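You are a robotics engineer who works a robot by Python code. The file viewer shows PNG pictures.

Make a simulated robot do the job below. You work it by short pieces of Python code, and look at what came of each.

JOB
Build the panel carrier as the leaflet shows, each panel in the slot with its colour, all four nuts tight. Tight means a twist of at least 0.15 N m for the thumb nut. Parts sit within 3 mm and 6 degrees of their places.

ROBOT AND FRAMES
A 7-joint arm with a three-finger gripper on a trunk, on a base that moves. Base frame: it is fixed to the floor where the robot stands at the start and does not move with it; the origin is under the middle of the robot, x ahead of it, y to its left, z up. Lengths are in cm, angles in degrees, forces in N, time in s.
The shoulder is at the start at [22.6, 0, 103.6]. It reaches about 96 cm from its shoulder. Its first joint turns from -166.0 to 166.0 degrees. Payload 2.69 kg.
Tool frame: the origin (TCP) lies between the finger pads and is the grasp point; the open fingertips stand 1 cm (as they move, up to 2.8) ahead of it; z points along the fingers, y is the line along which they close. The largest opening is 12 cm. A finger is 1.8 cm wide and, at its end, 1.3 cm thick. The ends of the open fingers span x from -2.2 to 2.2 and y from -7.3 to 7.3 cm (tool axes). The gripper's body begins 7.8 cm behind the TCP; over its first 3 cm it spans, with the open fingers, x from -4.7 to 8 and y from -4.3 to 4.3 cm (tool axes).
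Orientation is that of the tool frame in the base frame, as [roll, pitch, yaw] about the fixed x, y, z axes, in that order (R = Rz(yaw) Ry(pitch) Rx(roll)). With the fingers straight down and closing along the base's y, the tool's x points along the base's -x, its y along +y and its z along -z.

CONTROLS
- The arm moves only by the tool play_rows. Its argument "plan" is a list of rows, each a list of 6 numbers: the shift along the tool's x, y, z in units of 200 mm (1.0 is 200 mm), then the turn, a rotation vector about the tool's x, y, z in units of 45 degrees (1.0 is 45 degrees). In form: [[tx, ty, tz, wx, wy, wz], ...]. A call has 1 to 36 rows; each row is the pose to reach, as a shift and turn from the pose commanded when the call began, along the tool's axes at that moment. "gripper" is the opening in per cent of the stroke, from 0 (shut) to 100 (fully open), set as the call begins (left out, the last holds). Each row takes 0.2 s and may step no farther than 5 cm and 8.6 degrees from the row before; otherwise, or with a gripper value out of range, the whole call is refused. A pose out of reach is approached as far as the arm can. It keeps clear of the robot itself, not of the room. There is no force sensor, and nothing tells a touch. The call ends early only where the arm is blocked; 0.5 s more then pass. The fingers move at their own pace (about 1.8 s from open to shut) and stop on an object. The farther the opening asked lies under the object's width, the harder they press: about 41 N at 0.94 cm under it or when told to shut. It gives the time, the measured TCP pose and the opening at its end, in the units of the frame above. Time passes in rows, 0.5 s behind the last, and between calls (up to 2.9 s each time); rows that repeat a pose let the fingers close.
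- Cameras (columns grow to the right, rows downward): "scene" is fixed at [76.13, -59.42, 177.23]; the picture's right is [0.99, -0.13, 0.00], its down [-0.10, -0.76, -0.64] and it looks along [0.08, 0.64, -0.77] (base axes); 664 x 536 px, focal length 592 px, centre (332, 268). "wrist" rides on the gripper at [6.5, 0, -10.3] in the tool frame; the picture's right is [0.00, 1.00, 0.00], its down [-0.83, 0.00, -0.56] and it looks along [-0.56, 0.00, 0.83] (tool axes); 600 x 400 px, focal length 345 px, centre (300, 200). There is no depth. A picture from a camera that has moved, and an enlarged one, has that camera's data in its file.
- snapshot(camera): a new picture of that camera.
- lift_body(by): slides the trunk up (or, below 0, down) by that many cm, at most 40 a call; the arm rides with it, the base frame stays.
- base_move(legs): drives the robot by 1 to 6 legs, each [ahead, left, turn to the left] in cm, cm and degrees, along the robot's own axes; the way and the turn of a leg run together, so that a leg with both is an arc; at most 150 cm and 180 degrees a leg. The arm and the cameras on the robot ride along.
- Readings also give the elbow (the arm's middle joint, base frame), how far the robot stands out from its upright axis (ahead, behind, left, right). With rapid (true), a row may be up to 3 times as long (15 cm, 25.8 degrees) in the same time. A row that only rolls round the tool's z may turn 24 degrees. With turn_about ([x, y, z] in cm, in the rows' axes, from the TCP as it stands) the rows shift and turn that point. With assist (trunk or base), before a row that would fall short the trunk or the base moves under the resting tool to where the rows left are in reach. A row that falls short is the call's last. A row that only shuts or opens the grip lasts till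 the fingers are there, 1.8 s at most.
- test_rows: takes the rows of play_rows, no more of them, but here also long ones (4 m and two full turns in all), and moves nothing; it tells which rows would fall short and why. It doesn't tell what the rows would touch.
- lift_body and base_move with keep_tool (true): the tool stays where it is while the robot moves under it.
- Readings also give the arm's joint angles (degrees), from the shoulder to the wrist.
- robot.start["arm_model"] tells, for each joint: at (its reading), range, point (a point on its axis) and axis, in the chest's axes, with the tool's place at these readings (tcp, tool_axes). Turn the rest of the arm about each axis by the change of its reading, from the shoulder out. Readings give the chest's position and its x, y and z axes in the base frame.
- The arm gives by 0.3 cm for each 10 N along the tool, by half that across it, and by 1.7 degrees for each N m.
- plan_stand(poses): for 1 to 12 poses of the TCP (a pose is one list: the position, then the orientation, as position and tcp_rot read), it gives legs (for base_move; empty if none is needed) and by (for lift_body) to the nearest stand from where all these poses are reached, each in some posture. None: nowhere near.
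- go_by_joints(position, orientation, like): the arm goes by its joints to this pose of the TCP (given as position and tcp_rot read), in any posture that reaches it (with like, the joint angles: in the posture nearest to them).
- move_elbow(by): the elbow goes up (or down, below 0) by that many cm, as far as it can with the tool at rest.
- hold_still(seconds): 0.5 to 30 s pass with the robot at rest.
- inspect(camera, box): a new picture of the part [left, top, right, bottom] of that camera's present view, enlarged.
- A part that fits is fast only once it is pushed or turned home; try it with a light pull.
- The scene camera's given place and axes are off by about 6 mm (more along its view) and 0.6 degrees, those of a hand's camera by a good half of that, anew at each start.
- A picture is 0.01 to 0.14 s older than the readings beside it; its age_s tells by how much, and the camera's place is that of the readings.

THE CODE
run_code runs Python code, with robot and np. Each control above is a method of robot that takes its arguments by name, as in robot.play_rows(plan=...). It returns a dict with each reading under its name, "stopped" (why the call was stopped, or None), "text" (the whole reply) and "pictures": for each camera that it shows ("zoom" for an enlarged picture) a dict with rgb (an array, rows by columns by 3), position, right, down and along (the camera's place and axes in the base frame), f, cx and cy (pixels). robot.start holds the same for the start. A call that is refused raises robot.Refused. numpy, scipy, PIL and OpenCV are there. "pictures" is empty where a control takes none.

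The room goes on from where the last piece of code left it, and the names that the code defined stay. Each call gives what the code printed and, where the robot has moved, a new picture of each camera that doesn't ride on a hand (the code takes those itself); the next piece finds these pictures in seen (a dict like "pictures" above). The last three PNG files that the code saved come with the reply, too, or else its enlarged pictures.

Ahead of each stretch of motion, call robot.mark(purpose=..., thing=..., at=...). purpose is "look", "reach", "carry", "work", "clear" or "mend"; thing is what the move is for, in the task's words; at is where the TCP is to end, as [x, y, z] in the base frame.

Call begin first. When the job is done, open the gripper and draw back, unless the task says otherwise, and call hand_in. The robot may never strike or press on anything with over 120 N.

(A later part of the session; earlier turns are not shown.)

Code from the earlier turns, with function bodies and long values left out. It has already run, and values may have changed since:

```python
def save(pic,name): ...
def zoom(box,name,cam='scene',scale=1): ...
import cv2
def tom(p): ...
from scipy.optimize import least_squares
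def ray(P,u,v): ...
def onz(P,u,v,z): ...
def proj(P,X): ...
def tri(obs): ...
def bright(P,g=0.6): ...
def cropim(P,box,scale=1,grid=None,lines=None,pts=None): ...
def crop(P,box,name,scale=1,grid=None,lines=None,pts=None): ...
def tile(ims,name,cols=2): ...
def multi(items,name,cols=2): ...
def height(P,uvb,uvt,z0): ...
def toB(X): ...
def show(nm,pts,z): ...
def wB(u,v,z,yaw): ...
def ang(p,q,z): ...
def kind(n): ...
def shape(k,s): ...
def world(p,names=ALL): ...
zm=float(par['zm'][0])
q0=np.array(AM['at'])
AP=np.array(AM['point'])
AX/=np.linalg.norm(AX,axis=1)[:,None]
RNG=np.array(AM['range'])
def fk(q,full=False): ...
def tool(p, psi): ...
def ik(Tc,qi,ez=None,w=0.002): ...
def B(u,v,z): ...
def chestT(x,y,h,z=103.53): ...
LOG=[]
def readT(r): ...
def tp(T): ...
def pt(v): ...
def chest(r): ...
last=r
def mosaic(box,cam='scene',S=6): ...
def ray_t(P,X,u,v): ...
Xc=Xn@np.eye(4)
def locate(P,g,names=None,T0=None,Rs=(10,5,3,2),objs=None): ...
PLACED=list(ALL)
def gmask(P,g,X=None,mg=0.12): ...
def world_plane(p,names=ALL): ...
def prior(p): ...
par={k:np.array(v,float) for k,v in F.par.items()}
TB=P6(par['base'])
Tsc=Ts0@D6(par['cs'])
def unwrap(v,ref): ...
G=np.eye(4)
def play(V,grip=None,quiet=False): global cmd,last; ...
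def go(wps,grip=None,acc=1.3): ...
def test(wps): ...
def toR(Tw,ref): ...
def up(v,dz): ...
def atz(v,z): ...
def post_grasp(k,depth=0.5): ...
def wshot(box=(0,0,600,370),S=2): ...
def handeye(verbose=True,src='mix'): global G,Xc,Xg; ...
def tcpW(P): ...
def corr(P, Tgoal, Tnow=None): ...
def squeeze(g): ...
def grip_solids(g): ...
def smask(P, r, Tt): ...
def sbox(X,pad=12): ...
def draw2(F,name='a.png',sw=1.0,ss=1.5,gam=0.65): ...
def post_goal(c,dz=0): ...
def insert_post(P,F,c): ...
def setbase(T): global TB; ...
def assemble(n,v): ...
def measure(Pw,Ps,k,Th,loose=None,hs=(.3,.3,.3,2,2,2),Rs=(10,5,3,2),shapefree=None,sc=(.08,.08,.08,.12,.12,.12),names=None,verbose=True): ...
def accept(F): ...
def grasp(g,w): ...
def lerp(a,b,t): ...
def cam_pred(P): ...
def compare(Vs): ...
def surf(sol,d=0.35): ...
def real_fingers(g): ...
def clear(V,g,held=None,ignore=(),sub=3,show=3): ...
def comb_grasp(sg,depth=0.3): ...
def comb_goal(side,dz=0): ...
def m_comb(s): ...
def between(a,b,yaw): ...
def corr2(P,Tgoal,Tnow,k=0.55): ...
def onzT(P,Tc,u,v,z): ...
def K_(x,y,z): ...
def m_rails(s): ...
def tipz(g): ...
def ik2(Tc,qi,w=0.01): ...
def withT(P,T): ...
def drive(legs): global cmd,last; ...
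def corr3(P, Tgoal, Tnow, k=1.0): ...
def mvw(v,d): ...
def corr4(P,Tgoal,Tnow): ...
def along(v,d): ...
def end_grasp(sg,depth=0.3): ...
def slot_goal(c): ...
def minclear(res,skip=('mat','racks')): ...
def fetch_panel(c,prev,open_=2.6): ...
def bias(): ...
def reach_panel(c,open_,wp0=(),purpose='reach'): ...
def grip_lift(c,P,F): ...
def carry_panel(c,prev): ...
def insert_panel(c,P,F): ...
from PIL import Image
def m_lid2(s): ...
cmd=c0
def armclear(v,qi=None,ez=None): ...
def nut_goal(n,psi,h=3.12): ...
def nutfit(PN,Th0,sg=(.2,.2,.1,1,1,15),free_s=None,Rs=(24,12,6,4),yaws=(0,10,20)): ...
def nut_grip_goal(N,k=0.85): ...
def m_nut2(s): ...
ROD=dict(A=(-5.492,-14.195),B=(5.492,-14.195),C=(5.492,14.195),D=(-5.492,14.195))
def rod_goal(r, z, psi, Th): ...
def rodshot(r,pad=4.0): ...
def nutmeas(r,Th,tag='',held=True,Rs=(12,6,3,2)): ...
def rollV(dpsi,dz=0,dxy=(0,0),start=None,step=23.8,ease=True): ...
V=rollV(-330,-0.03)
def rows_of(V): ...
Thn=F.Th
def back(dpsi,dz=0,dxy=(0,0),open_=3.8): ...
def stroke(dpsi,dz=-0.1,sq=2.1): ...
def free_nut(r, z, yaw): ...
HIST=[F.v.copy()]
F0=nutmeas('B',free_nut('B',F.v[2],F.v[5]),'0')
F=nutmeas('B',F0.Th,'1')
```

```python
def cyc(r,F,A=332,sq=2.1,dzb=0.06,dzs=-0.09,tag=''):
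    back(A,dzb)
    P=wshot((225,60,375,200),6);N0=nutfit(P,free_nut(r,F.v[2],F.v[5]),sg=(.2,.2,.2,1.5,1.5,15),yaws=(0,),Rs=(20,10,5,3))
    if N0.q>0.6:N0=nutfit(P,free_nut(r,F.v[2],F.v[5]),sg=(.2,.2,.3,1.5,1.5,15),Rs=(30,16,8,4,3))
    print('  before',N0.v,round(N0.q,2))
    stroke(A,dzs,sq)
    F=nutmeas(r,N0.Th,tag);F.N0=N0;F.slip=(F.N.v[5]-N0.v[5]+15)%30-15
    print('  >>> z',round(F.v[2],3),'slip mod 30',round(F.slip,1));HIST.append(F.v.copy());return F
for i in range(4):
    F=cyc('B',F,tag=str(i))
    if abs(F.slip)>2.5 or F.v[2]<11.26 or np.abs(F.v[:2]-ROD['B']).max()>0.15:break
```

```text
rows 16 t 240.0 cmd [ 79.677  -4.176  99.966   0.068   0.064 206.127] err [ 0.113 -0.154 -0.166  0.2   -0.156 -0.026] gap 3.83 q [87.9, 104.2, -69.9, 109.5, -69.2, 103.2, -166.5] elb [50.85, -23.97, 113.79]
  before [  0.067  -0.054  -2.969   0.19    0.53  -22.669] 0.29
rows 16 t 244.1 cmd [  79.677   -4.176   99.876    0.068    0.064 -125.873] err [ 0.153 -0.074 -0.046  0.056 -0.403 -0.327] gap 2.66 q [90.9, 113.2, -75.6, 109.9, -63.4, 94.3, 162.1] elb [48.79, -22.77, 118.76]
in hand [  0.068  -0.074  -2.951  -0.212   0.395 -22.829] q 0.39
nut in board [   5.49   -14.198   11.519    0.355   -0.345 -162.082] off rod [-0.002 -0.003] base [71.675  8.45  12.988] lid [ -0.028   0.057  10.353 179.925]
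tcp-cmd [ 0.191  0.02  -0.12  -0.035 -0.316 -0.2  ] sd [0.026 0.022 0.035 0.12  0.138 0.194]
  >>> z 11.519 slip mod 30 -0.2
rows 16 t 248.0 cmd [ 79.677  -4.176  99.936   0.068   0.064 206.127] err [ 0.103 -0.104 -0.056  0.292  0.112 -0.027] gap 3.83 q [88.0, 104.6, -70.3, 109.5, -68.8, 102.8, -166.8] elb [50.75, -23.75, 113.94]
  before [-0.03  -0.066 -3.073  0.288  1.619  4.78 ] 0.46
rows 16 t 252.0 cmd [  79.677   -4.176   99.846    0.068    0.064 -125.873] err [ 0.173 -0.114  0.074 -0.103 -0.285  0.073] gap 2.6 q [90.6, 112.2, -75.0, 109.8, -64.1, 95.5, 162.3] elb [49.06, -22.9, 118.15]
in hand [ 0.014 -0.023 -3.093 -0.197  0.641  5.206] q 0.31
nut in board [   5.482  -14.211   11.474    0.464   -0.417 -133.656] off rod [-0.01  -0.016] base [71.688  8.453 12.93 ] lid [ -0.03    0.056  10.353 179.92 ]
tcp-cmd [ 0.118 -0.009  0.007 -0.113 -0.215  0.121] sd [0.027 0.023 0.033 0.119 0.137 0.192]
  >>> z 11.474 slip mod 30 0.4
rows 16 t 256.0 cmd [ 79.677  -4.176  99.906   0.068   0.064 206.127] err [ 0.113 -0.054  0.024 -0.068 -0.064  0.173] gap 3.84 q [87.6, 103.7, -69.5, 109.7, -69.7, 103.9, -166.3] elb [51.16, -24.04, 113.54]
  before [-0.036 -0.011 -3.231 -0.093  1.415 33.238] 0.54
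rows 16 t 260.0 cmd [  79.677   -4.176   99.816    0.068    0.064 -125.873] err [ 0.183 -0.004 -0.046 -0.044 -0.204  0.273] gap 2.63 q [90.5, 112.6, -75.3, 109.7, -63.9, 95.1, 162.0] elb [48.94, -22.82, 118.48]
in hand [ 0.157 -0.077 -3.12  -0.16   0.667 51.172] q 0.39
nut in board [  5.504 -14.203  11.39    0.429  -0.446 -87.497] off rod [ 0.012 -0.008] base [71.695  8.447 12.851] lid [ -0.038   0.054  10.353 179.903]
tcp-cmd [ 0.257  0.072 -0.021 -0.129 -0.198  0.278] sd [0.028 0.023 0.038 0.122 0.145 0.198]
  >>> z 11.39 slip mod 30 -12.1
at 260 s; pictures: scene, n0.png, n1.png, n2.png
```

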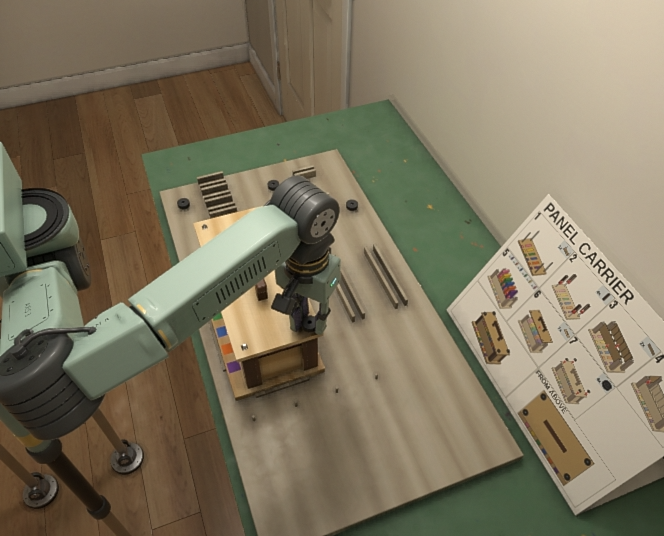

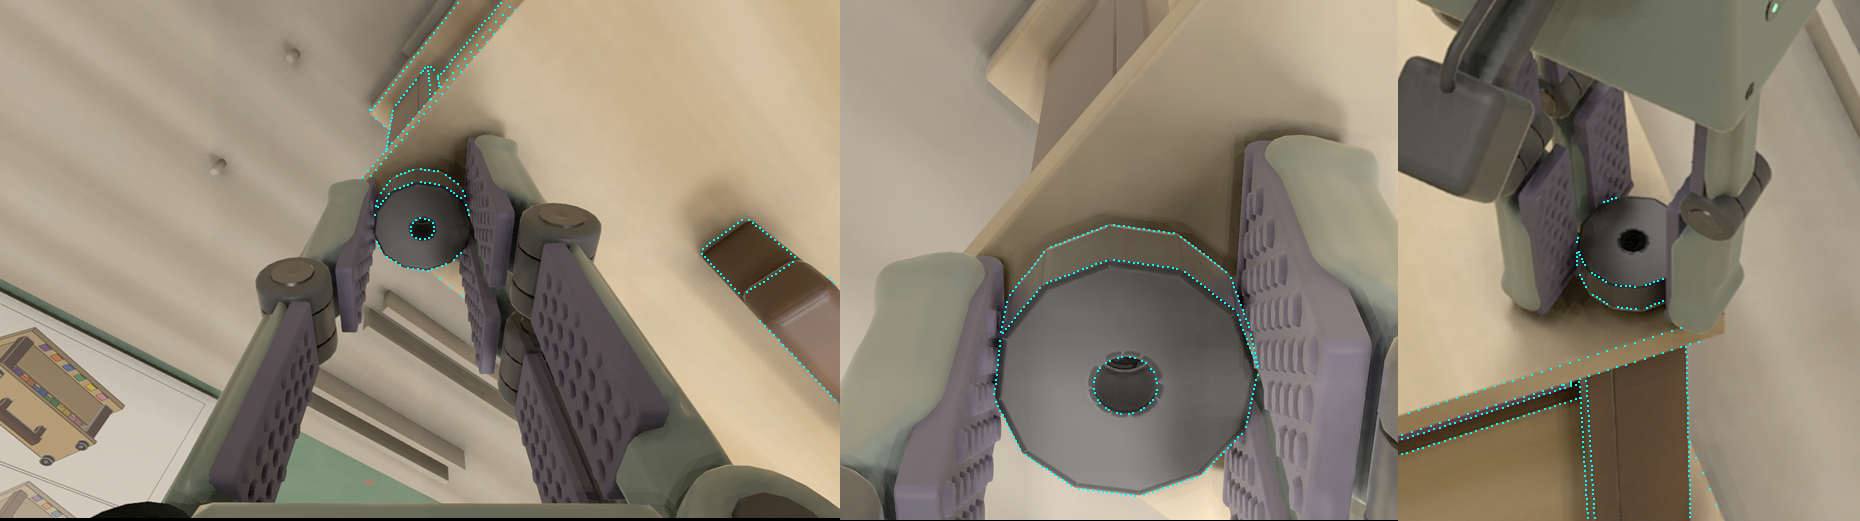

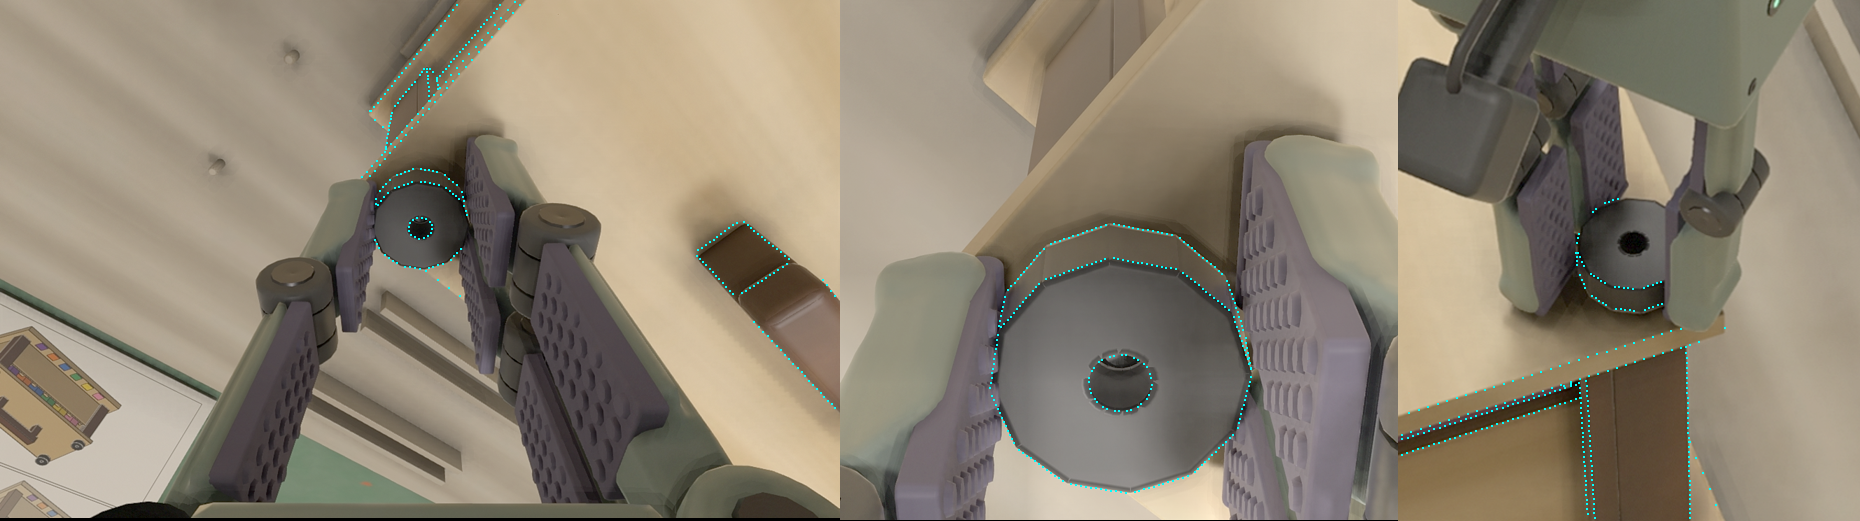

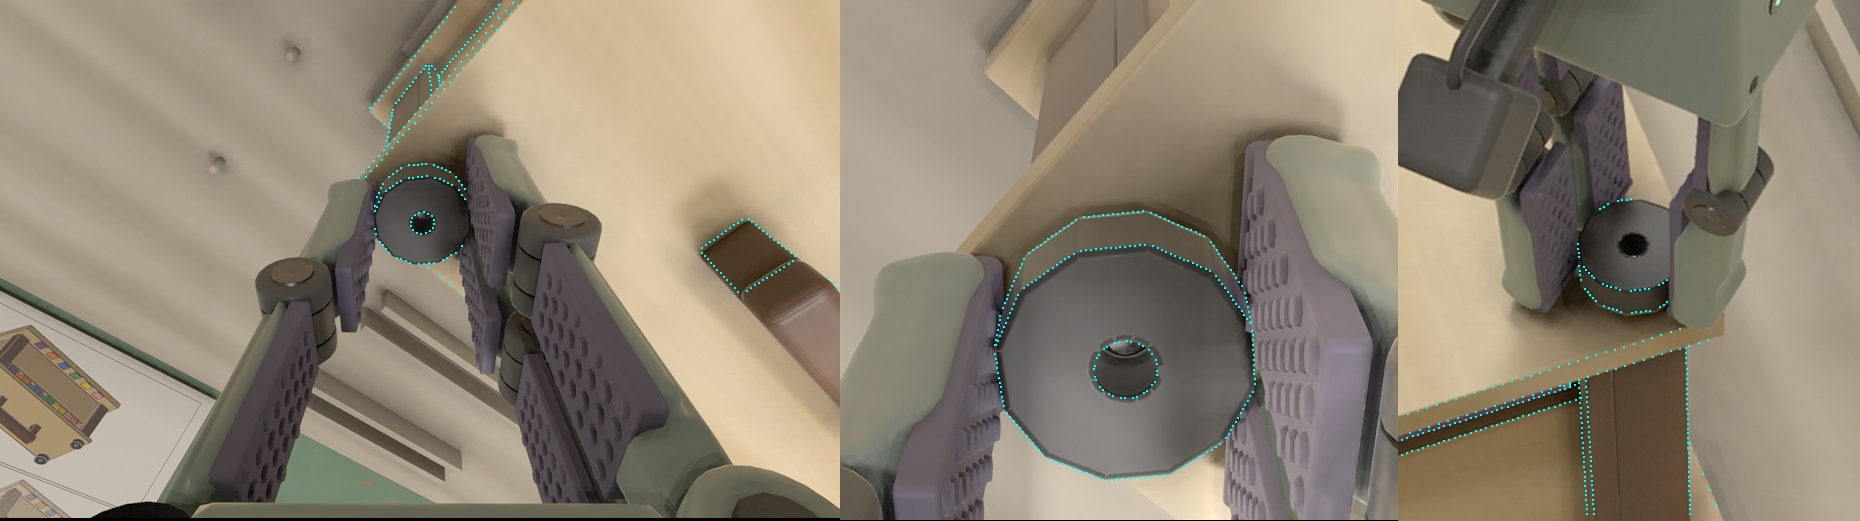

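```python
def ring(N,r0=0.30,r1=0.46,n=720,m=24):
    P=N.views[0]['P'];T=N.Th@D6([0,0,0,0,0,-N.v[5]])   # hand-fixed angle
    a=np.radians(np.arange(n)*360/n);rr=np.linspace(r0,r1,m)
    X=np.stack([rr[:,None]*np.cos(a),rr[:,None]*np.sin(a),np.full((m,n),1.455)],-1).reshape(-1,3)
    u,_=prj(Kof(P),Xc,ap(T,X));u=(u-0.5).reshape(m,n,2).astype(np.float32)
    return cv2.remap(P['rgb'].astype(np.float32).mean(2),u[...,0],u[...,1],cv2.INTER_CUBIC)
def ringsig(N):
    from scipy.ndimage import gaussian_filter1d as gf
    R=ring(N);a=R[9:13].mean(0);b=R[18:23].mean(0);d=(a-b)/b
    d=np.abs(gf(d,1.5,mode='wrap')-gf(d,14,mode='wrap'));return (d-d.mean())/d.std()
def absslip(N0,N1):
    a,b=ringsig(N0),ringsig(N1);c=np.fft.irfft(np.fft.rfft(b)*np.conj(np.fft.rfft(a)))/720
    s=(N1.v[5]-N0.v[5])%30;cand=[(s+30*k,c[(int(round((s+30*k)*2))+np.arange(-3,4))%720].max()) for k in range(12)]
    return sorted(cand,key=lambda x:-x[1])[:3]
print(absslip(F.N0,F.N))
def nrm(R):
    R=R/np.median(R[18:],0)[None];return np.clip((R-0.6)/0.6*255,0,255).astype(np.uint8)
im=np.vstack([nrm(ring(F.N0)),np.zeros((3,720),np.uint8),nrm(ring(F.N))])
Image.fromarray(im).resize((1440,51*6),Image.BICUBIC).save('r.png')
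bx=sbox([B(*ROD['B'],11.9)],15);Z=mosaic(bx)
overlay(Z,Tsc,{'n':(F.To,shape('nut',par['s_nut']))},scale=4,gam=0.45,step=30).save('s1.png')
```

```text
[(np.float64(167.93444572693102), np.float32(0.7797071)), (np.float64(17.93444572693103), np.float32(0.4772802)), (np.float64(77.93444572693103), np.float32(0.46863887))]
at 260 s; pictures: r.png, s1.png
```

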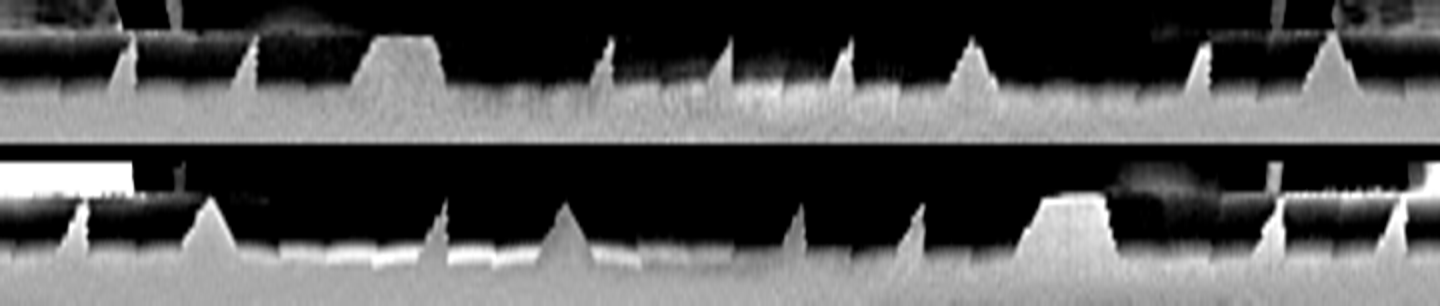

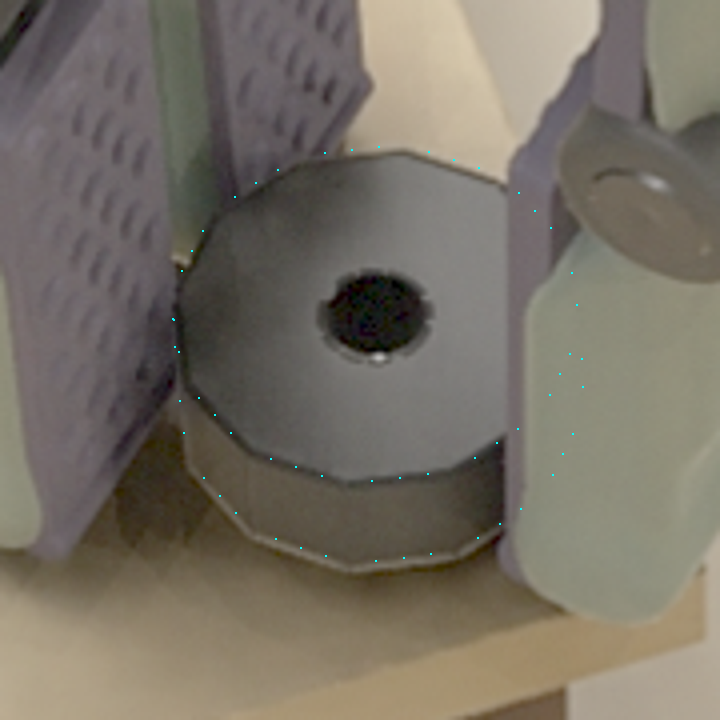

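```python
def handpose(P,F):
    # hand relative to the lid from the hand camera alone
    TLd=F.L['lid'];T0=F.Tt;ob={n:o for n,o in world(par,PLACED).items() if n in('base','postA','postB','postC','postD','end1','end2','comb1','comb2')}
    Dl=TLd@inv(P6(par['lid']));ob={n:(Dl@o[0],o[1]) for n,o in ob.items()};ob['lid']=(TLd,shape('lid',par['s_lid']));use=list(ob);ob['n']=(F.To,shape('nut',par['s_nut']))
    gs=grip_solids(3.9);m=gmask(P,3.9,mg=0.05)&gmask(P,2.6,mg=0.05)
    H=Fit(dict(c=np.zeros(6)),[dict(P=P,cam=lambda p:T0@D6(p['c'])@Xc,objs=lambda p:ob,use=use,mask=m)],dict(c=None),lambda p:p['c']/np.array([.2,.2,.2,.2,.2,1.5])).run(Rs=(8,4,2,2),step=5)
    return H.par['c'],H.sd['c']
def release_twist(r,F,open_=3.8):
    r0=last;a,sd=handpose(F.P,F)
    squeeze(open_)
    P=wshot();PN=wshot((225,60,375,200),6);b,_=handpose(P,F)
    N=nutfit(PN,F.N.Th,sg=(.2,.2,.2,1.5,1.5,15),yaws=(0,),Rs=(20,10,5,3))
    print('hand change',b-a,'sd',sd,'\nreading yaw change',last['tcp_rot'][2]-r0['tcp_rot'][2],'j7',r0['joint angles'][6],last['joint angles'][6],'nut in hand',N.v,'was',F.N.v)
    print('twist from spring-back ~ %.2f N m'%((b-a)[5]/1.7))
    return P,N
FB=F
P,N=release_twist('B',F)
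```

```text
rows 1 t 261.0 cmd [  79.677   -4.176   99.816    0.068    0.064 -125.873] err [-0.017 -0.004 -0.046  0.176 -0.24   0.073] gap 3.82 q [90.7, 112.5, -75.2, 109.9, -63.8, 95.0, 162.1] elb [48.79, -22.84, 118.63]
hand change [ 0.044  0.092  0.018 -0.056 -0.072  0.073] sd [0.027 0.019 0.023 0.112 0.137 0.174] 
reading yaw change -0.20000000000000284 j7 162.0 162.1 nut in hand [ 0.104  0.022 -3.109 -0.218  0.406 51.509] was [ 0.157 -0.077 -3.12  -0.16   0.667 51.172]
twist from spring-back ~ 0.04 N m
at 261 s; pictures: scene, 1092_zoom.png, 1093_zoom.png, 1094_zoom.png
```

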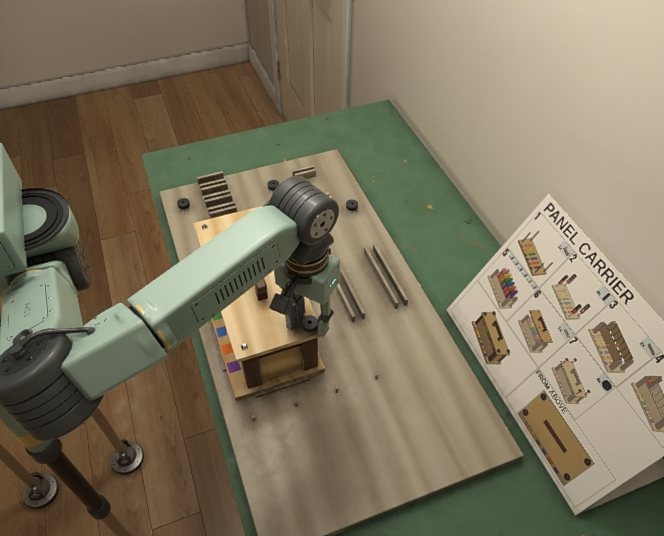

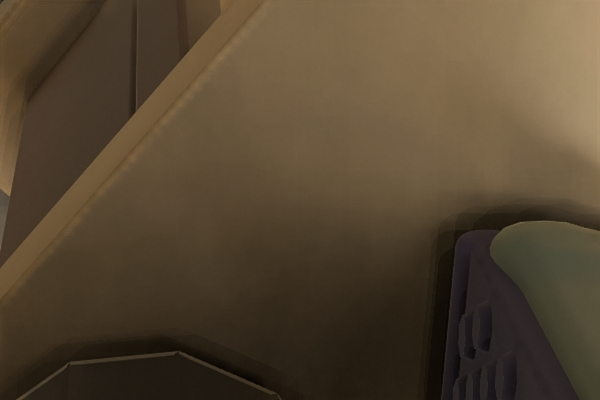

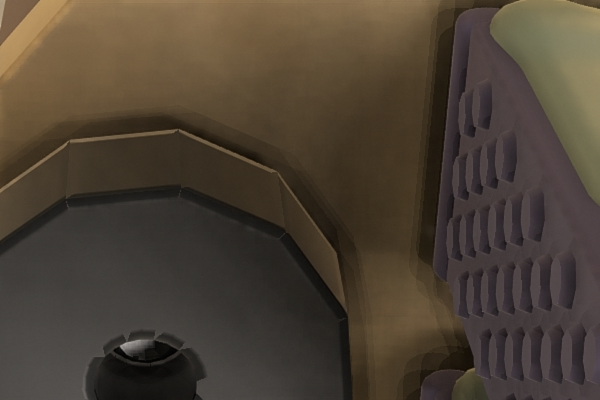

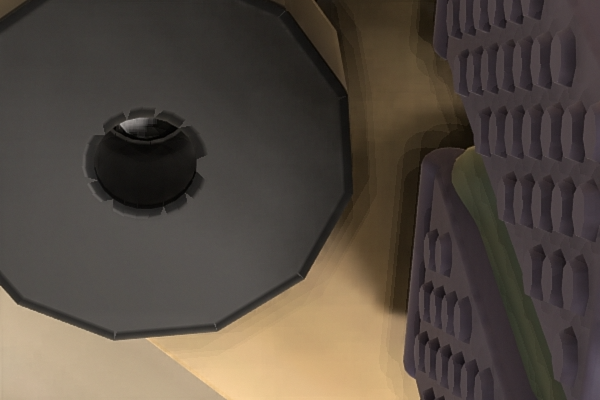

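```python
def bgmotion(Pa,Pb,Tt,show=None):
    ga,gb=[cv2.GaussianBlur(((p['rgb'].astype(np.float32).mean(2)/255)**0.7*255),(0,0),1.0) for p in(Pa,Pb)]
    H,W=ga.shape;m=gmask(Pa,3.9,mg=0.3)&gmask(Pa,2.6,mg=0.3);Tc=Tt@Xc;K=Kof(Pa)
    for X in([B(a,b,z) for a in(-9.5,8) for b in(-16.5,16.5) for z in(-1.5,)]+[B(a,b,z) for a in(-7.6,7.6) for b in(-16.3,16.3) for z in(11.3,)],):
        X=np.array(X);Xs=np.vstack([lerp(a,b,t) for a in X for b in X for t in np.linspace(0,1,12)]);u,z=prj(K,Tc,Xs);u=u[z>2]
        cv2.fillConvexPoly(m,cv2.convexHull(np.clip(u,-3e4,3e4).astype(np.int32)),0)
    u,_=prj(K,Xc,np.array([[0,0,2.]]));cv2.circle(m,tuple(int(x) for x in u[0]),110,0,-1)
    m=cv2.erode(m,np.ones((21,21),np.uint8));m[:8]=0;m[:,:8]=0;m[:,-8:]=0
    gy,gx=np.gradient(ga);sel=(m>0)&(np.hypot(gx,gy)>1.0);vv,uu=np.nonzero(sel)
    if len(uu)>25000:i=np.random.default_rng(0).choice(len(uu),25000,False);vv,uu=vv[i],uu[i]
    d=np.stack([(uu+.5-K[1])/K[0],(vv+.5-K[2])/K[0],np.ones(len(uu))],1)@Tc[:3,:3].T
    X=Tc[:3,3]+d*((zm+0.8-Tc[2,3])/d[:,2])[:,None];Xt=ap(inv(Tt),X);Ia=ga[vv,uu]
    from scipy.ndimage import map_coordinates as mc
    def f(x):
        q,_=prj(K,D6(x[:6])@Xc,Xt);return np.r_[mc(gb,[q[:,1]-.5,q[:,0]-.5],order=1,mode='nearest')*(1+x[6])+x[7]-Ia,x[:3]/0.01,x[3:5]/0.02]
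    s=least_squares(lambda x:f(x-1),np.ones(8),loss='soft_l1',f_scale=2,diff_step=1e-3,x_scale='jac');x=s.x-1
    if show:
        im=Pa['rgb'].copy();im[vv,uu]=[0,255,255];Image.fromarray(im).save(show)
    return x[:6],len(uu),np.median(np.abs(s.fun))
from scipy.optimize import least_squares
print(bgmotion(FB.P,P,FB.Tt,'w1.png'))
```

```text
(array([ 0.037,  0.098, -0.043, -0.032, -0.113,  0.175]), 25000, np.float64(2.7248265194439796))
at 261 s; pictures: w1.png
```

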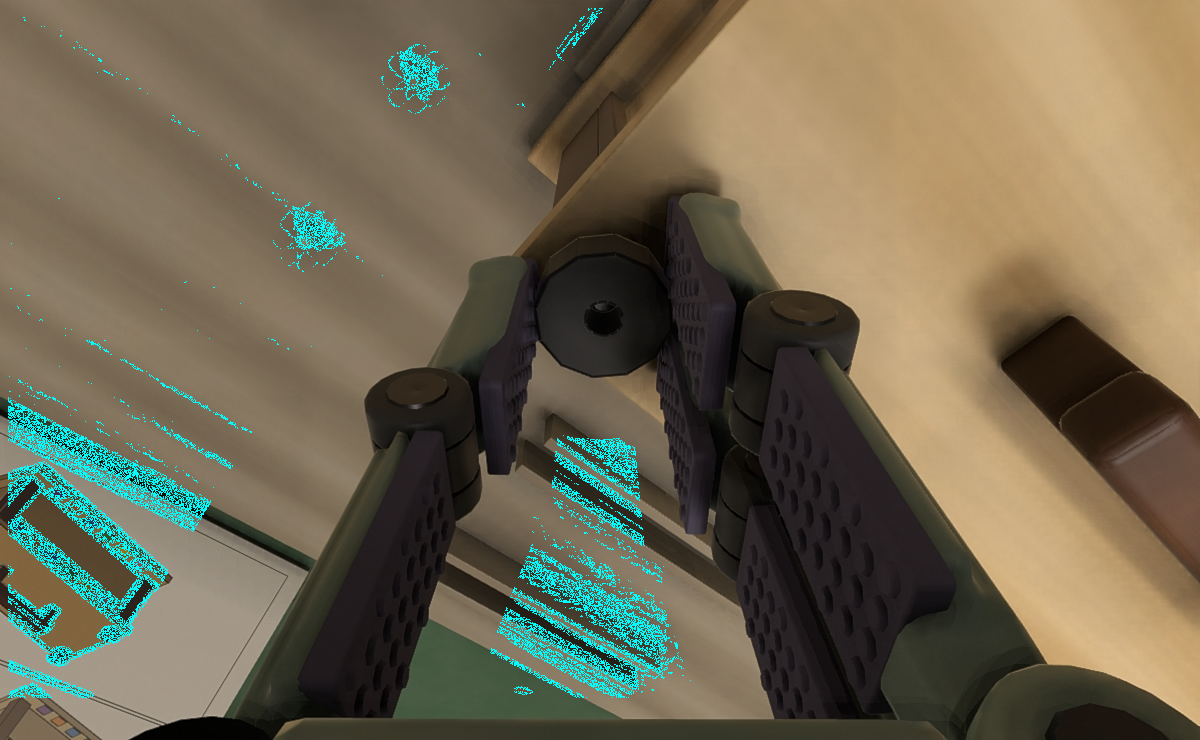

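```python
back(62,-0.03,(-0.02,0.0))
PN=wshot((225,60,375,200),6);N0=nutfit(PN,free_nut('B',11.4,FB.v[5]),sg=(.2,.2,.2,1.5,1.5,15),yaws=(0,),Rs=(20,10,5,3));print(N0.v,N0.q)
play(np.vstack([cmd,rollV(-50,0,step=12)]),grip=1.2)
F=nutmeas('B',N0.Th,'',held=False);F.N0=N0
print(absslip(N0,F.N))
```

```text
rows 5 t 262.4 cmd [ 79.657  -4.176  99.786   0.068   0.064 -63.873] err [-0.097 -0.024 -0.026 -0.112  0.025  0.273] gap 3.82 q [88.8, 106.7, -71.5, 109.9, -67.7, 100.8, 102.5] elb [50.29, -23.46, 115.06]
[  0.108   0.051  -3.147  -0.131  -0.373 -10.854] 1.1309190506724158
rows 7 t 264.8 cmd [  79.657   -4.176   99.786    0.068    0.064 -113.873] err [ 0.043 -0.284  0.044 -0.146 -0.248  0.873] gap 2.57 q [90.4, 111.2, -74.3, 109.8, -64.8, 96.4, 149.7] elb [49.18, -23.19, 117.53]
in hand [-0.061 -0.019 -3.027 -0.236  0.566  6.291] q 0.46
nut in board [   5.497  -14.23    11.441    0.5     -0.203 -119.627] off rod [ 0.005 -0.035] base [71.718  8.454 12.751] lid [ -0.026   0.059  10.353 179.908]
tcp-cmd [ 0.116 -0.113 -0.031 -0.095 -0.193  0.892] sd [0.028 0.026 0.047 0.133 0.12  0.193]
[(np.float64(257.14426813585857), np.float32(0.116850324)), (np.float64(317.14426813585857), np.float32(0.06109894)), (np.float64(227.14426813585857), np.float32(0.035257455))]
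at 265 s; pictures: scene, n.png
```

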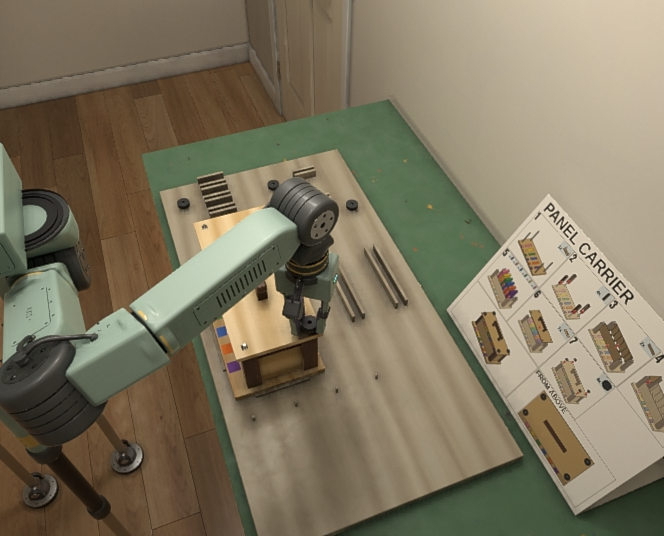

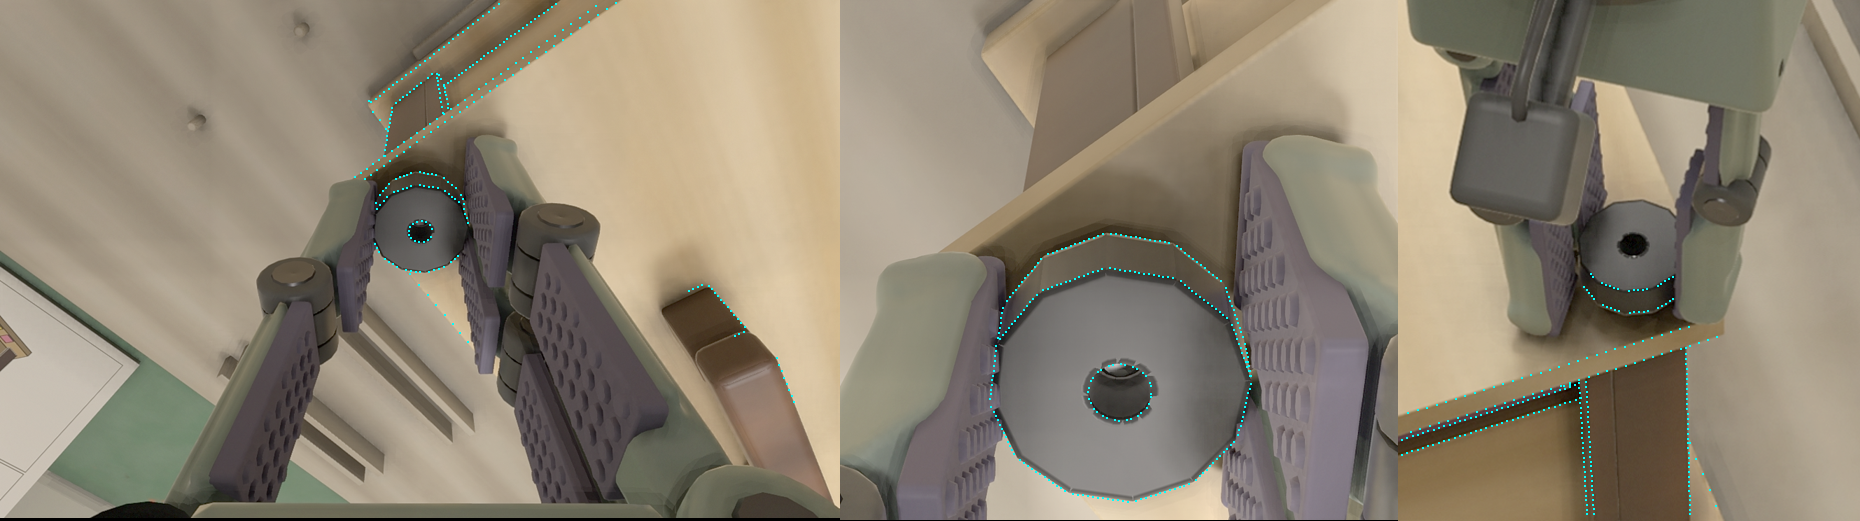

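```python
print('nut angle in hand since last stall',absslip(FB.N,F.N))
FB2=F
robot.mark(purpose='clear',thing='thumb nut',at=list(up(cmd,3)[:3]))
P,N=release_twist('B',F)
print(bgmotion(F.P,P,F.Tt))
N.draw(0,gam=0.5).save('w2.png')
```

```text
nut angle in hand since last stall [(np.float64(345.1182891208392), np.float32(0.9363115)), (np.float64(75.1182891208392), np.float32(0.4601344)), (np.float64(105.1182891208392), np.float32(0.3827294))]
rows 1 t 265.6 cmd [  79.657   -4.176   99.786    0.068    0.064 -113.873] err [-0.007  0.006 -0.196 -0.149 -0.247 -0.127] gap 3.8 q [90.3, 111.5, -74.5, 109.9, -64.6, 96.2, 150.9] elb [49.17, -22.98, 117.66]
hand change [ 0.052  0.027  0.006 -0.07  -0.059  0.668] sd [0.026 0.023 0.062 0.131 0.101 0.146] 
reading yaw change -1.0 j7 149.7 150.9 nut in hand [ 0.083  0.026 -3.1   -0.484 -2.193  7.676] was [-0.061 -0.019 -3.027 -0.236  0.566  6.291]
twist from spring-back ~ 0.39 N m
(array([-0.061, -0.085,  0.064, -0.069, -0.157,  0.884]), 25000, np.float64(2.273116058408533))
at 266 s; pictures: scene, w2.png
```

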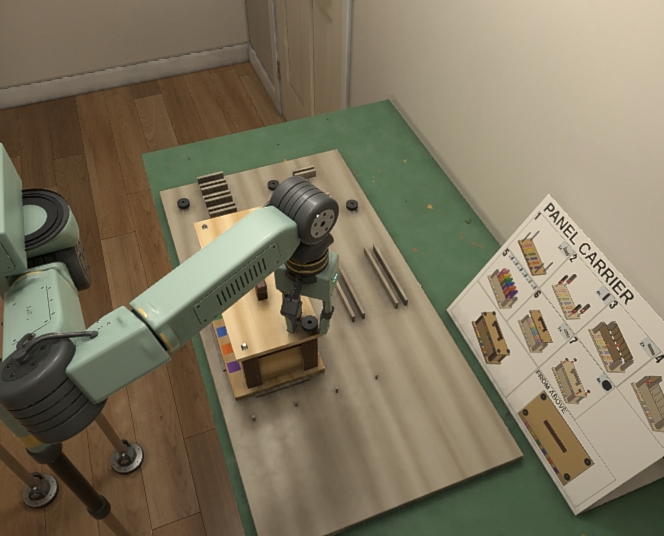

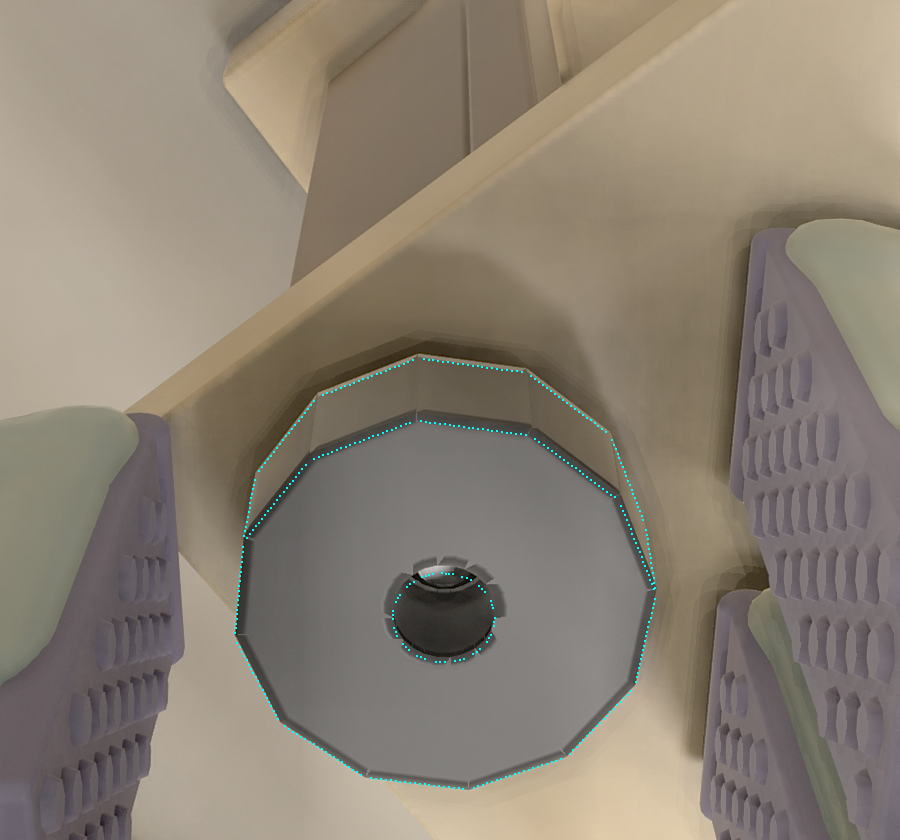

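```python
accept(FB2);assemble('nut4',[*ROD['B'],11.41,0,0,FB2.v[5]])
C=G@chest(last)
for l in LOG:
    if l['cmd'][2]<96 and l['t']<125 or l['cmd'][1]>38:
        pts=ap(C,np.array(fk(np.array(l['q'],float),True)[1]));print(l['t'],l['cmd'][[0,1,2,5]].round(1),l['q'],pts[3].round(1))
for n,psi in[('nut3',130),('nut2',130),('nut1',130)]:
    for ez in(108,112,116,120):
        q,e,pts=armclear(nut_goal(n,psi),[40,105,-80,100,-70,95,-60],ez);print(n,ez,q.round(),round(e,2),pts[3].round(1),'elbow in board',ap(inv(TB),pts[3]).round(1))
```

```text
6.2 [ 87.9  -7.8  93.6 121.3] [79.4, 106.6, -85.7, 94.2, -73.0, 92.9, -92.5] [ 56.  -21.4 114.3]
7.4 [ 87.9  -7.8  93.6 121.3] [79.4, 106.6, -85.6, 94.2, -73.0, 92.9, -92.5] [ 56.  -21.4 114.3]
12.3 [ 69.5  -6.6  94.8 102.7] [104.7, 101.3, -69.8, 128.3, -68.7, 97.8, -62.8] [ 41.2 -26.3 112. ]
13.0 [ 69.5  -6.6  94.8 102.7] [104.7, 101.5, -70.0, 128.6, -69.0, 97.8, -62.5] [ 41.3 -26.3 112.1]
16.6 [100.   -2.7  94.2 151.2] [56.0, 100.5, -82.9, 65.0, -83.3, 100.9, -128.1] [ 67.3 -12.8 110.8]
17.6 [100.2  -2.6  94.2 150.9] [55.5, 100.5, -83.0, 64.5, -83.4, 100.8, -128.2] [ 67.4 -12.6 110.7]
25.0 [79.9 -3.9 95.5 14.1] [86.8, 102.9, -75.1, 112.2, -73.0, 98.8, 27.2] [ 52.  -23.8 112.7]
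25.6 [79.9 -3.9 95.5 14.1] [86.8, 102.9, -75.1, 112.0, -73.1, 98.9, 27.0] [ 52.  -23.8 112.7]
29.4 [74.9 30.4 94.  52.2] [42.0, 109.8, -81.2, 113.5, -68.4, 90.1, 33.5] [ 70.2  -4.6 116.5]
30.0 [75.  30.4 94.  52.1] [42.3, 109.6, -81.1, 113.8, -68.6, 89.6, 33.5] [ 70.2  -4.8 116.4]
35.5 [ 73.1  23.6  95.4 103.8] [52.9, 103.7, -72.4, 121.4, -68.7, 97.3, -18.9] [ 67.8 -11.  113.3]
36.3 [ 73.1  23.6  95.4 103.8] [52.9, 103.8, -72.3, 121.3, -68.6, 97.4, -18.9] [ 67.8 -11.  113.4]
39.6 [89.8 43.4 94.1 97.1] [12.8, 104.2, -88.5, 66.3, -77.4, 97.0, -29.7] [ 74.   12.3 112.7]
40.2 [90.  43.4 94.1 96.9] [12.5, 104.2, -88.6, 65.8, -77.5, 97.1, -30.0] [ 74.   12.5 112.7]
46.2 [62.9 20.7 95.4 13.6] [62.9, 109.5, -65.6, 138.9, -58.9, 90.4, 79.8] [ 63.  -14.8 117.2]
46.9 [62.9 20.7 95.4 13.6] [62.6, 108.8, -65.4, 138.9, -59.1, 91.0, 80.1] [ 63.3 -14.8 116.8]
51.3 [ 96.8  14.5  90.8 -76.8] [46.8, 107.8, -95.6, 79.1, -71.4, 88.1, 120.9] [ 69.6  -7.5 114.4]
51.9 [ 96.9  14.3  90.8 -76.6] [46.9, 107.7, -95.6, 78.9, -71.5, 88.1, 120.1] [ 69.6  -7.6 114.4]
61.7 [ 76.3   9.7  92.  103.3] [74.2, 99.1, -74.8, 124.1, -74.4, 96.9, -38.3] [ 59.  -20.6 110.4]
62.5 [ 76.3   9.7  92.  103.3] [74.2, 99.0, -74.8, 124.3, -74.6, 96.8, -38.2] [ 59.  -20.6 110.3]
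65.2 [ 88.1  12.4  90.7 103.3] [59.2, 99.1, -81.8, 100.6, -79.5, 96.1, -47.7] [ 66.1 -14.5 110. ]
66.1 [ 88.1  12.4  90.7 103.3] [59.2, 99.1, -81.8, 100.7, -79.6, 96.1, -47.7] [ 66.1 -14.5 110. ]
75.4 [ 95.    4.7  90.4 -78.4] [43.7, 112.2, -111.8, 63.3, -56.0, 100.5, 104.3] [ 69.8  -5.7 116.2]
76.7 [ 94.2   4.3  87.8 -78.5] [45.2, 110.9, -112.7, 66.3, -56.9, 98.3, 105.2] [ 69.7  -6.7 115.3]
77.6 [ 94.2   4.3  87.8 -78.5] [45.1, 110.9, -112.7, 66.3, -56.9, 98.3, 105.2] [ 69.7  -6.7 115.3]
79.0 [ 95.2   4.5  90.7 -78.5] [43.2, 112.0, -112.0, 61.8, -56.1, 101.6, 103.8] [ 70.   -5.5 116. ]
91.6 [ 66.4  -2.3  90.4 -76.3] [94.6, 41.6, -80.1, 117.1, -148.4, 27.1, 103.3] [ 46.  -14.8  77.3]
92.2 [ 66.4  -2.3  90.4 -76.3] [94.5, 41.7, -79.9, 117.0, -148.4, 27.1, 103.3] [ 46.1 -14.8  77.3]
93.6 [ 62.5  -3.2  90.7 -76.3] [103.7, 41.5, -85.6, 123.4, -146.2, 27.9, 102.3] [ 42.2 -15.3  77. ]
102.7 [86.2 37.7 90.8 13.2] [26.3, 100.1, -85.1, 87.9, -79.9, 94.9, 62.0] [ 74.4   4.  110.4]
103.9 [86.2 37.7 90.8 13.2] [26.3, 100.1, -85.2, 87.9, -79.9, 94.9, 62.5] [ 74.4   4.  110.4]
111.3 [74.5 -5.4 92.2 13.3] [98.2, 101.8, -76.8, 123.6, -72.9, 94.2, 26.9] [ 45.3 -25.9 111.9]
112.1 [74.5 -5.4 92.2 13.3] [98.0, 101.8, -77.1, 123.3, -72.7, 94.4, 26.8] [ 45.5 -25.8 111.9]
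116.9 [83.9 47.5 90.8 13.2] [11.6, 105.4, -93.3, 77.4, -74.2, 90.1, 64.9] [ 73.8  13.1 113.1]
117.6 [83.9 47.4 90.8 13.1] [11.9, 105.4, -93.3, 77.7, -74.2, 90.0, 65.0] [ 73.8  12.9 113.1]
123.8 [67.9 22.3 92.1 13. ] [58.8, 104.8, -74.2, 134.2, -68.3, 90.3, 77.7] [ 65.6 -13.7 113.9]
124.6 [67.9 22.3 92.1 13. ] [58.8, 104.6, -74.4, 134.1, -68.2, 90.2, 77.5] [ 65.6 -13.7 113.8]
127.8 [64.3 39.3 94.1 13.3] [26.3, 108.5, -78.3, 119.5, -68.1, 90.7, 94.8] [ 72.9   4.3 115.9]
128.7 [64.3 39.3 94.1 13.3] [26.2, 108.6, -78.4, 119.4, -68.0, 90.9, 94.9] [ 72.9   4.3 115.9]
140.2 [63.3 43.3 94.1 13.3] [19.0, 109.5, -80.9, 114.7, -68.6, 90.0, 96.9] [ 73.1   8.6 116.3]
141.1 [63.3 43.3 94.1 13.3] [18.8, 109.7, -81.0, 114.5, -68.4, 90.3, 96.9] [ 73.    8.8 116.4]
163.5 [62.3 47.4 94.2 13.3] [11.9, 109.7, -82.8, 109.2, -69.2, 90.2, 98.2] [ 72.8  12.8 116.3]
164.5 [62.3 47.4 94.2 13.3] [11.7, 109.8, -83.0, 109.0, -69.1, 90.6, 98.2] [ 72.8  13.  116.4]
172.4 [62.3 47.4 94.1 13.3] [11.0, 109.2, -82.7, 108.6, -69.5, 92.0, 98.6] [ 72.9  13.4 116. ]
173.0 [62.3 47.4 94.2 13.5] [11.1, 109.3, -82.6, 108.6, -69.4, 92.1, 98.6] [ 72.8  13.3 116.1]
174.2 [62.3 47.4 96.8 13.5] [11.0, 111.1, -80.4, 106.7, -67.1, 94.1, 97.8] [ 72.4  13.3 117.3]
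nut3 108 [ 25.  97. -88.  75. -84.  93. -66.] 0.0 [ 74.8   4.8 108. ] elbow in board [ 2.2 -4.3 22.8]
nut3 112 [ 25. 104. -98.  75. -75.  86. -68.] 0.0 [ 74.2   5.1 111.9] elbow in board [ 1.7 -3.8 26.6]
nut3 116 [  23.  111. -108.   75.  -65.   79.  -70.] 0.0 [ 73.2   6.2 115.7] elbow in board [ 0.9 -2.5 30.5]
nut3 120 [  19.  119. -120.   75.  -53.   72.  -75.] 0.0 [ 71.7   8.3 119.5] elbow in board [-0.1 -0.2 34.2]
nut2 108 [ 19.  96. -86.  98. -83.  93. -38.] 0.0 [ 75.    8.3 108. ] elbow in board [ 3.2 -0.9 22.8]
nut2 112 [ 19. 103. -92.  98. -77.  86. -39.] 0.0 [ 74.3   8.3 112. ] elbow in board [ 2.5 -0.7 26.7]
nut2 116 [ 19. 110. -98.  98. -71.  80. -41.] 0.0 [ 73.2   8.8 115.9] elbow in board [ 1.5 -0.  30.6]
nut2 120 [  17.  118. -105.   98.  -63.   73.  -44.] 0.0 [ 71.5   9.8 119.8] elbow in board [ 0.1  1.3 34.5]
nut1 108 [ 17.  96. -81. 129. -80.  93.  -4.] 0.0 [ 75.    9.8 108.1] elbow in board [ 3.5  0.5 22.8]
nut1 112 [ 18. 103. -84. 129. -77.  86.  -5.] 0.0 [ 74.3   9.3 112. ] elbow in board [ 2.7  0.2 26.7]
nut1 116 [ 18. 110. -87. 129. -73.  80.  -7.] 0.0 [ 73.2   9.1 116. ] elbow in board [ 1.6  0.3 30.7]
nut1 120 [ 18. 117. -91. 129. -69.  73. -10.] 0.0 [ 71.5   9.2 119.9] elbow in board [-0.1  0.8 34.7]
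at 266 s; pictures: none, as the robot has not moved
```

```python
def frames(q):
    T=np.eye(4);o=[]
    for i in range(7):
        o.append((ap(T,AP[i]),T[:3,:3]@AX[i]))
        R=rv(AX[i]*(q[i]-q0[i]));T=T@T_(AP[i]-R@AP[i],R)
    return o
C=G@chest(last);fr=frames(np.array(last['joint angles']))
pe=ap(C,fr[3][0]);ae=C[:3,:3]@fr[3][1];print(pe,ae,ap(G,last['elbow']))
E=mosaic((0,230,260,480),S=4)
im=Image.fromarray((255*(E['rgb']/255.)**0.7).astype(np.uint8));from PIL import ImageDraw;d=ImageDraw.Draw(im)
ae=ae*np.sign(ae[2]);e1=np.cross(ae,[1,0,0]);e1/=np.linalg.norm(e1);e2=np.cross(ae,e1)
for h,col in[(6,'red'),(0,'yellow'),(-6,'cyan')]:
    a=np.radians(np.arange(0,360,4));X=pe+h*ae+5.5*(np.cos(a)[:,None]*e1+np.sin(a)[:,None]*e2);u,_=prj(Kof(E),Tsc,X)
    for x,y in u:d.ellipse([x-1.5,y-1.5,x+1.5,y+1.5],fill=col)
im.save('s1.png')
# null-space gradient test of a joint-limit cost
def null(q):
    T0=fk(q);J=np.array([toD6(inv(T0)@fk(q+0.01*np.eye(7)[i]))/0.01 for i in range(7)]).T;n=np.linalg.svd(J)[2][-1];return n*np.sign(n[1])
Q=np.array([l['q'] for l in LOG if l['q'][1]>80 and abs(l['cmd'][3])+abs(l['cmd'][4])<5],float);Nn=np.array([null(q) for q in Q])
mid=RNG.mean(1);hf=(RNG[:,1]-RNG[:,0])/2;Xn=(Q-mid)/hf
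for p in(2,4,6,8):
    gterm=np.sign(Xn)*np.abs(Xn)**(p-1)/hf*Nn;print(p,np.mean(gterm.sum(1))/np.mean(np.abs(gterm).sum(1)),np.std(gterm.sum(1))/np.mean(np.abs(gterm).sum(1)))
```

```text
[ 49.602 -22.804 117.845] [-0.337  0.287  0.897] [ 49.55  -22.851 117.673]
2 0.10585683005640982 0.042803950971490506
4 0.07551246927632739 0.09327992669415262
6 0.028093898034316656 0.16739066254009638
8 -0.018065725362709707 0.23570678786393245
at 266 s; pictures: s1.png
```

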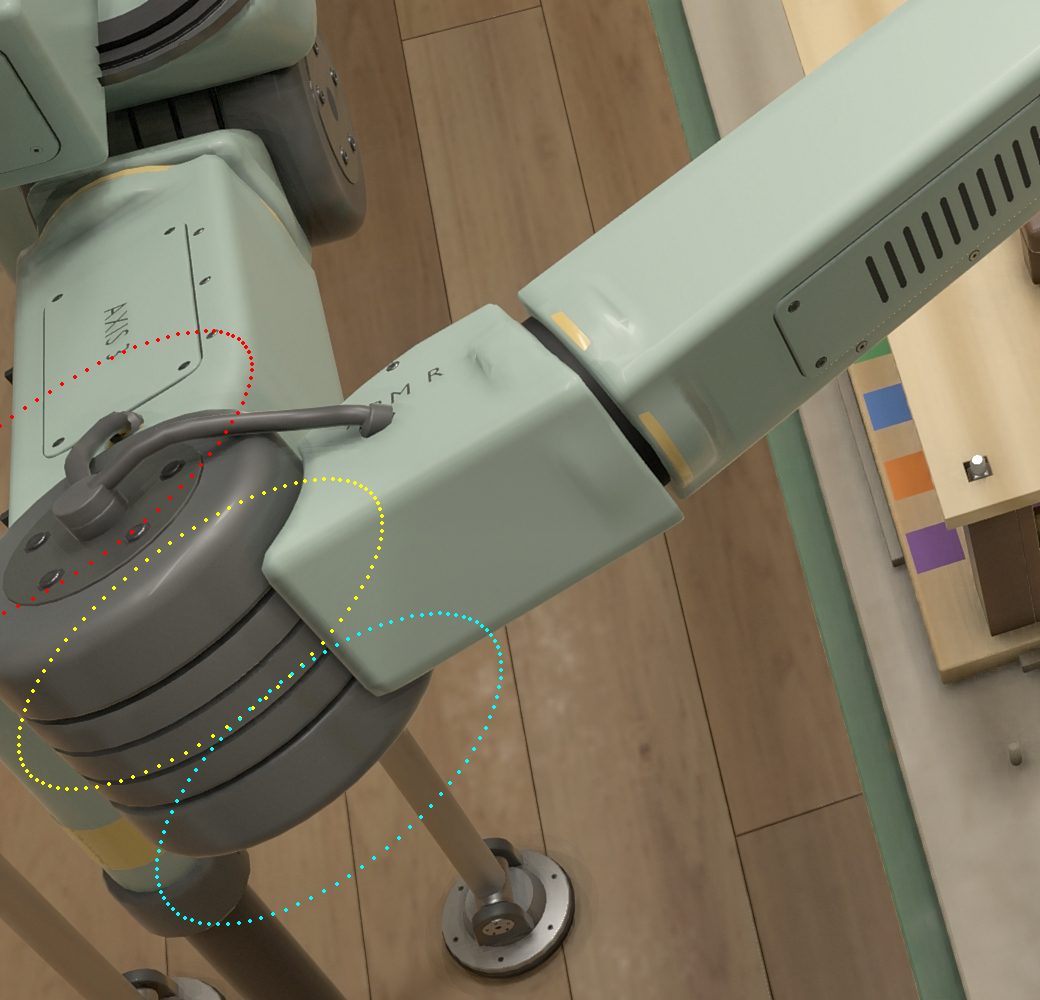

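```python
def feats(q,n):
    x=(q-mid)/hf
    return np.r_[(x/hf*n).sum(),(np.sign(x)*np.maximum(np.abs(q-mid)-(hf-40),0)/40/hf*n).sum(),(np.sign(x)*(np.maximum(np.abs(q-mid)-(hf-25),0)/25)/hf*n).sum()]
# simple local regression for j2 from wrist height, reach, j7
Xr=[];Yr=[]
for l in LOG:
    q=np.array(l['q'],float)
    if q[1]>80 and abs(l['cmd'][3])+abs(l['cmd'][4])<5:
        pts=ap(C,np.array(fk(q,True)[1]));w=pts[5]-pts[1];Xr.append([1,w[2],np.hypot(*w[:2]),q[6]/100,max(q[6]-80,0)/100,q[0]/100]);Yr.append(pts[3][2])
Xr=np.array(Xr);Yr=np.array(Yr);co=np.linalg.lstsq(Xr,Yr,rcond=None)[0];print(co,np.std(Xr@co-Yr),np.abs(Xr@co-Yr).max())
def elbow_pred(v,j7g):
    ez=111
    for _ in range(3):
        q,e,pts=armclear(v,[40,105,-80,100,-70,95,j7g],ez);w=pts[5]-pts[1];ez=np.array([1,w[2],np.hypot(*w[:2]),q[6]/100,max(q[6]-80,0)/100,q[0]/100])@co
    return ez,q
for n in['nut3','nut2','nut1']:
    for psi in(130,40,-20,-60):
        ez,q=elbow_pred(nut_goal(n,psi),70-psi);print(n,psi,round(ez,1),q.round())
```

```text
[113.453   0.383  -0.079   0.644   3.964  -3.601] 1.178569370380979 3.826290093890833
nut3 130 109.9 [ 25. 100. -93.  75. -80.  90. -67.]
nut3 40 110.5 [ 25. 101. -94.  75. -78.  89.  23.]
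nut3 -20 111.0 [ 25. 102. -95.  75. -77.  88.  83.]
nut3 -60 112.8 [  24.  105. -100.   75.  -73.   85.  122.]
nut2 130 111.0 [ 19. 102. -90.  98. -79.  88. -38.]
nut2 40 111.6 [ 19. 103. -91.  98. -78.  87.  51.]
nut2 -20 113.2 [ 19. 105. -93.  98. -75.  84. 111.]
nut2 -60 115.0 [ 19. 109. -96.  98. -72.  81. 150.]
nut1 130 112.5 [ 18. 104. -85. 129. -76.  86.  -6.]
nut1 40 113.2 [ 18. 105. -85. 129. -76.  84.  84.]
nut1 -20 115.9 [ 18. 109. -87. 129. -73.  80. 143.]
nut1 -60 117.2 [ 19. 124. -95. 128. -62.  66. 172.]
at 266 s; pictures: none, as the robot has not moved
```

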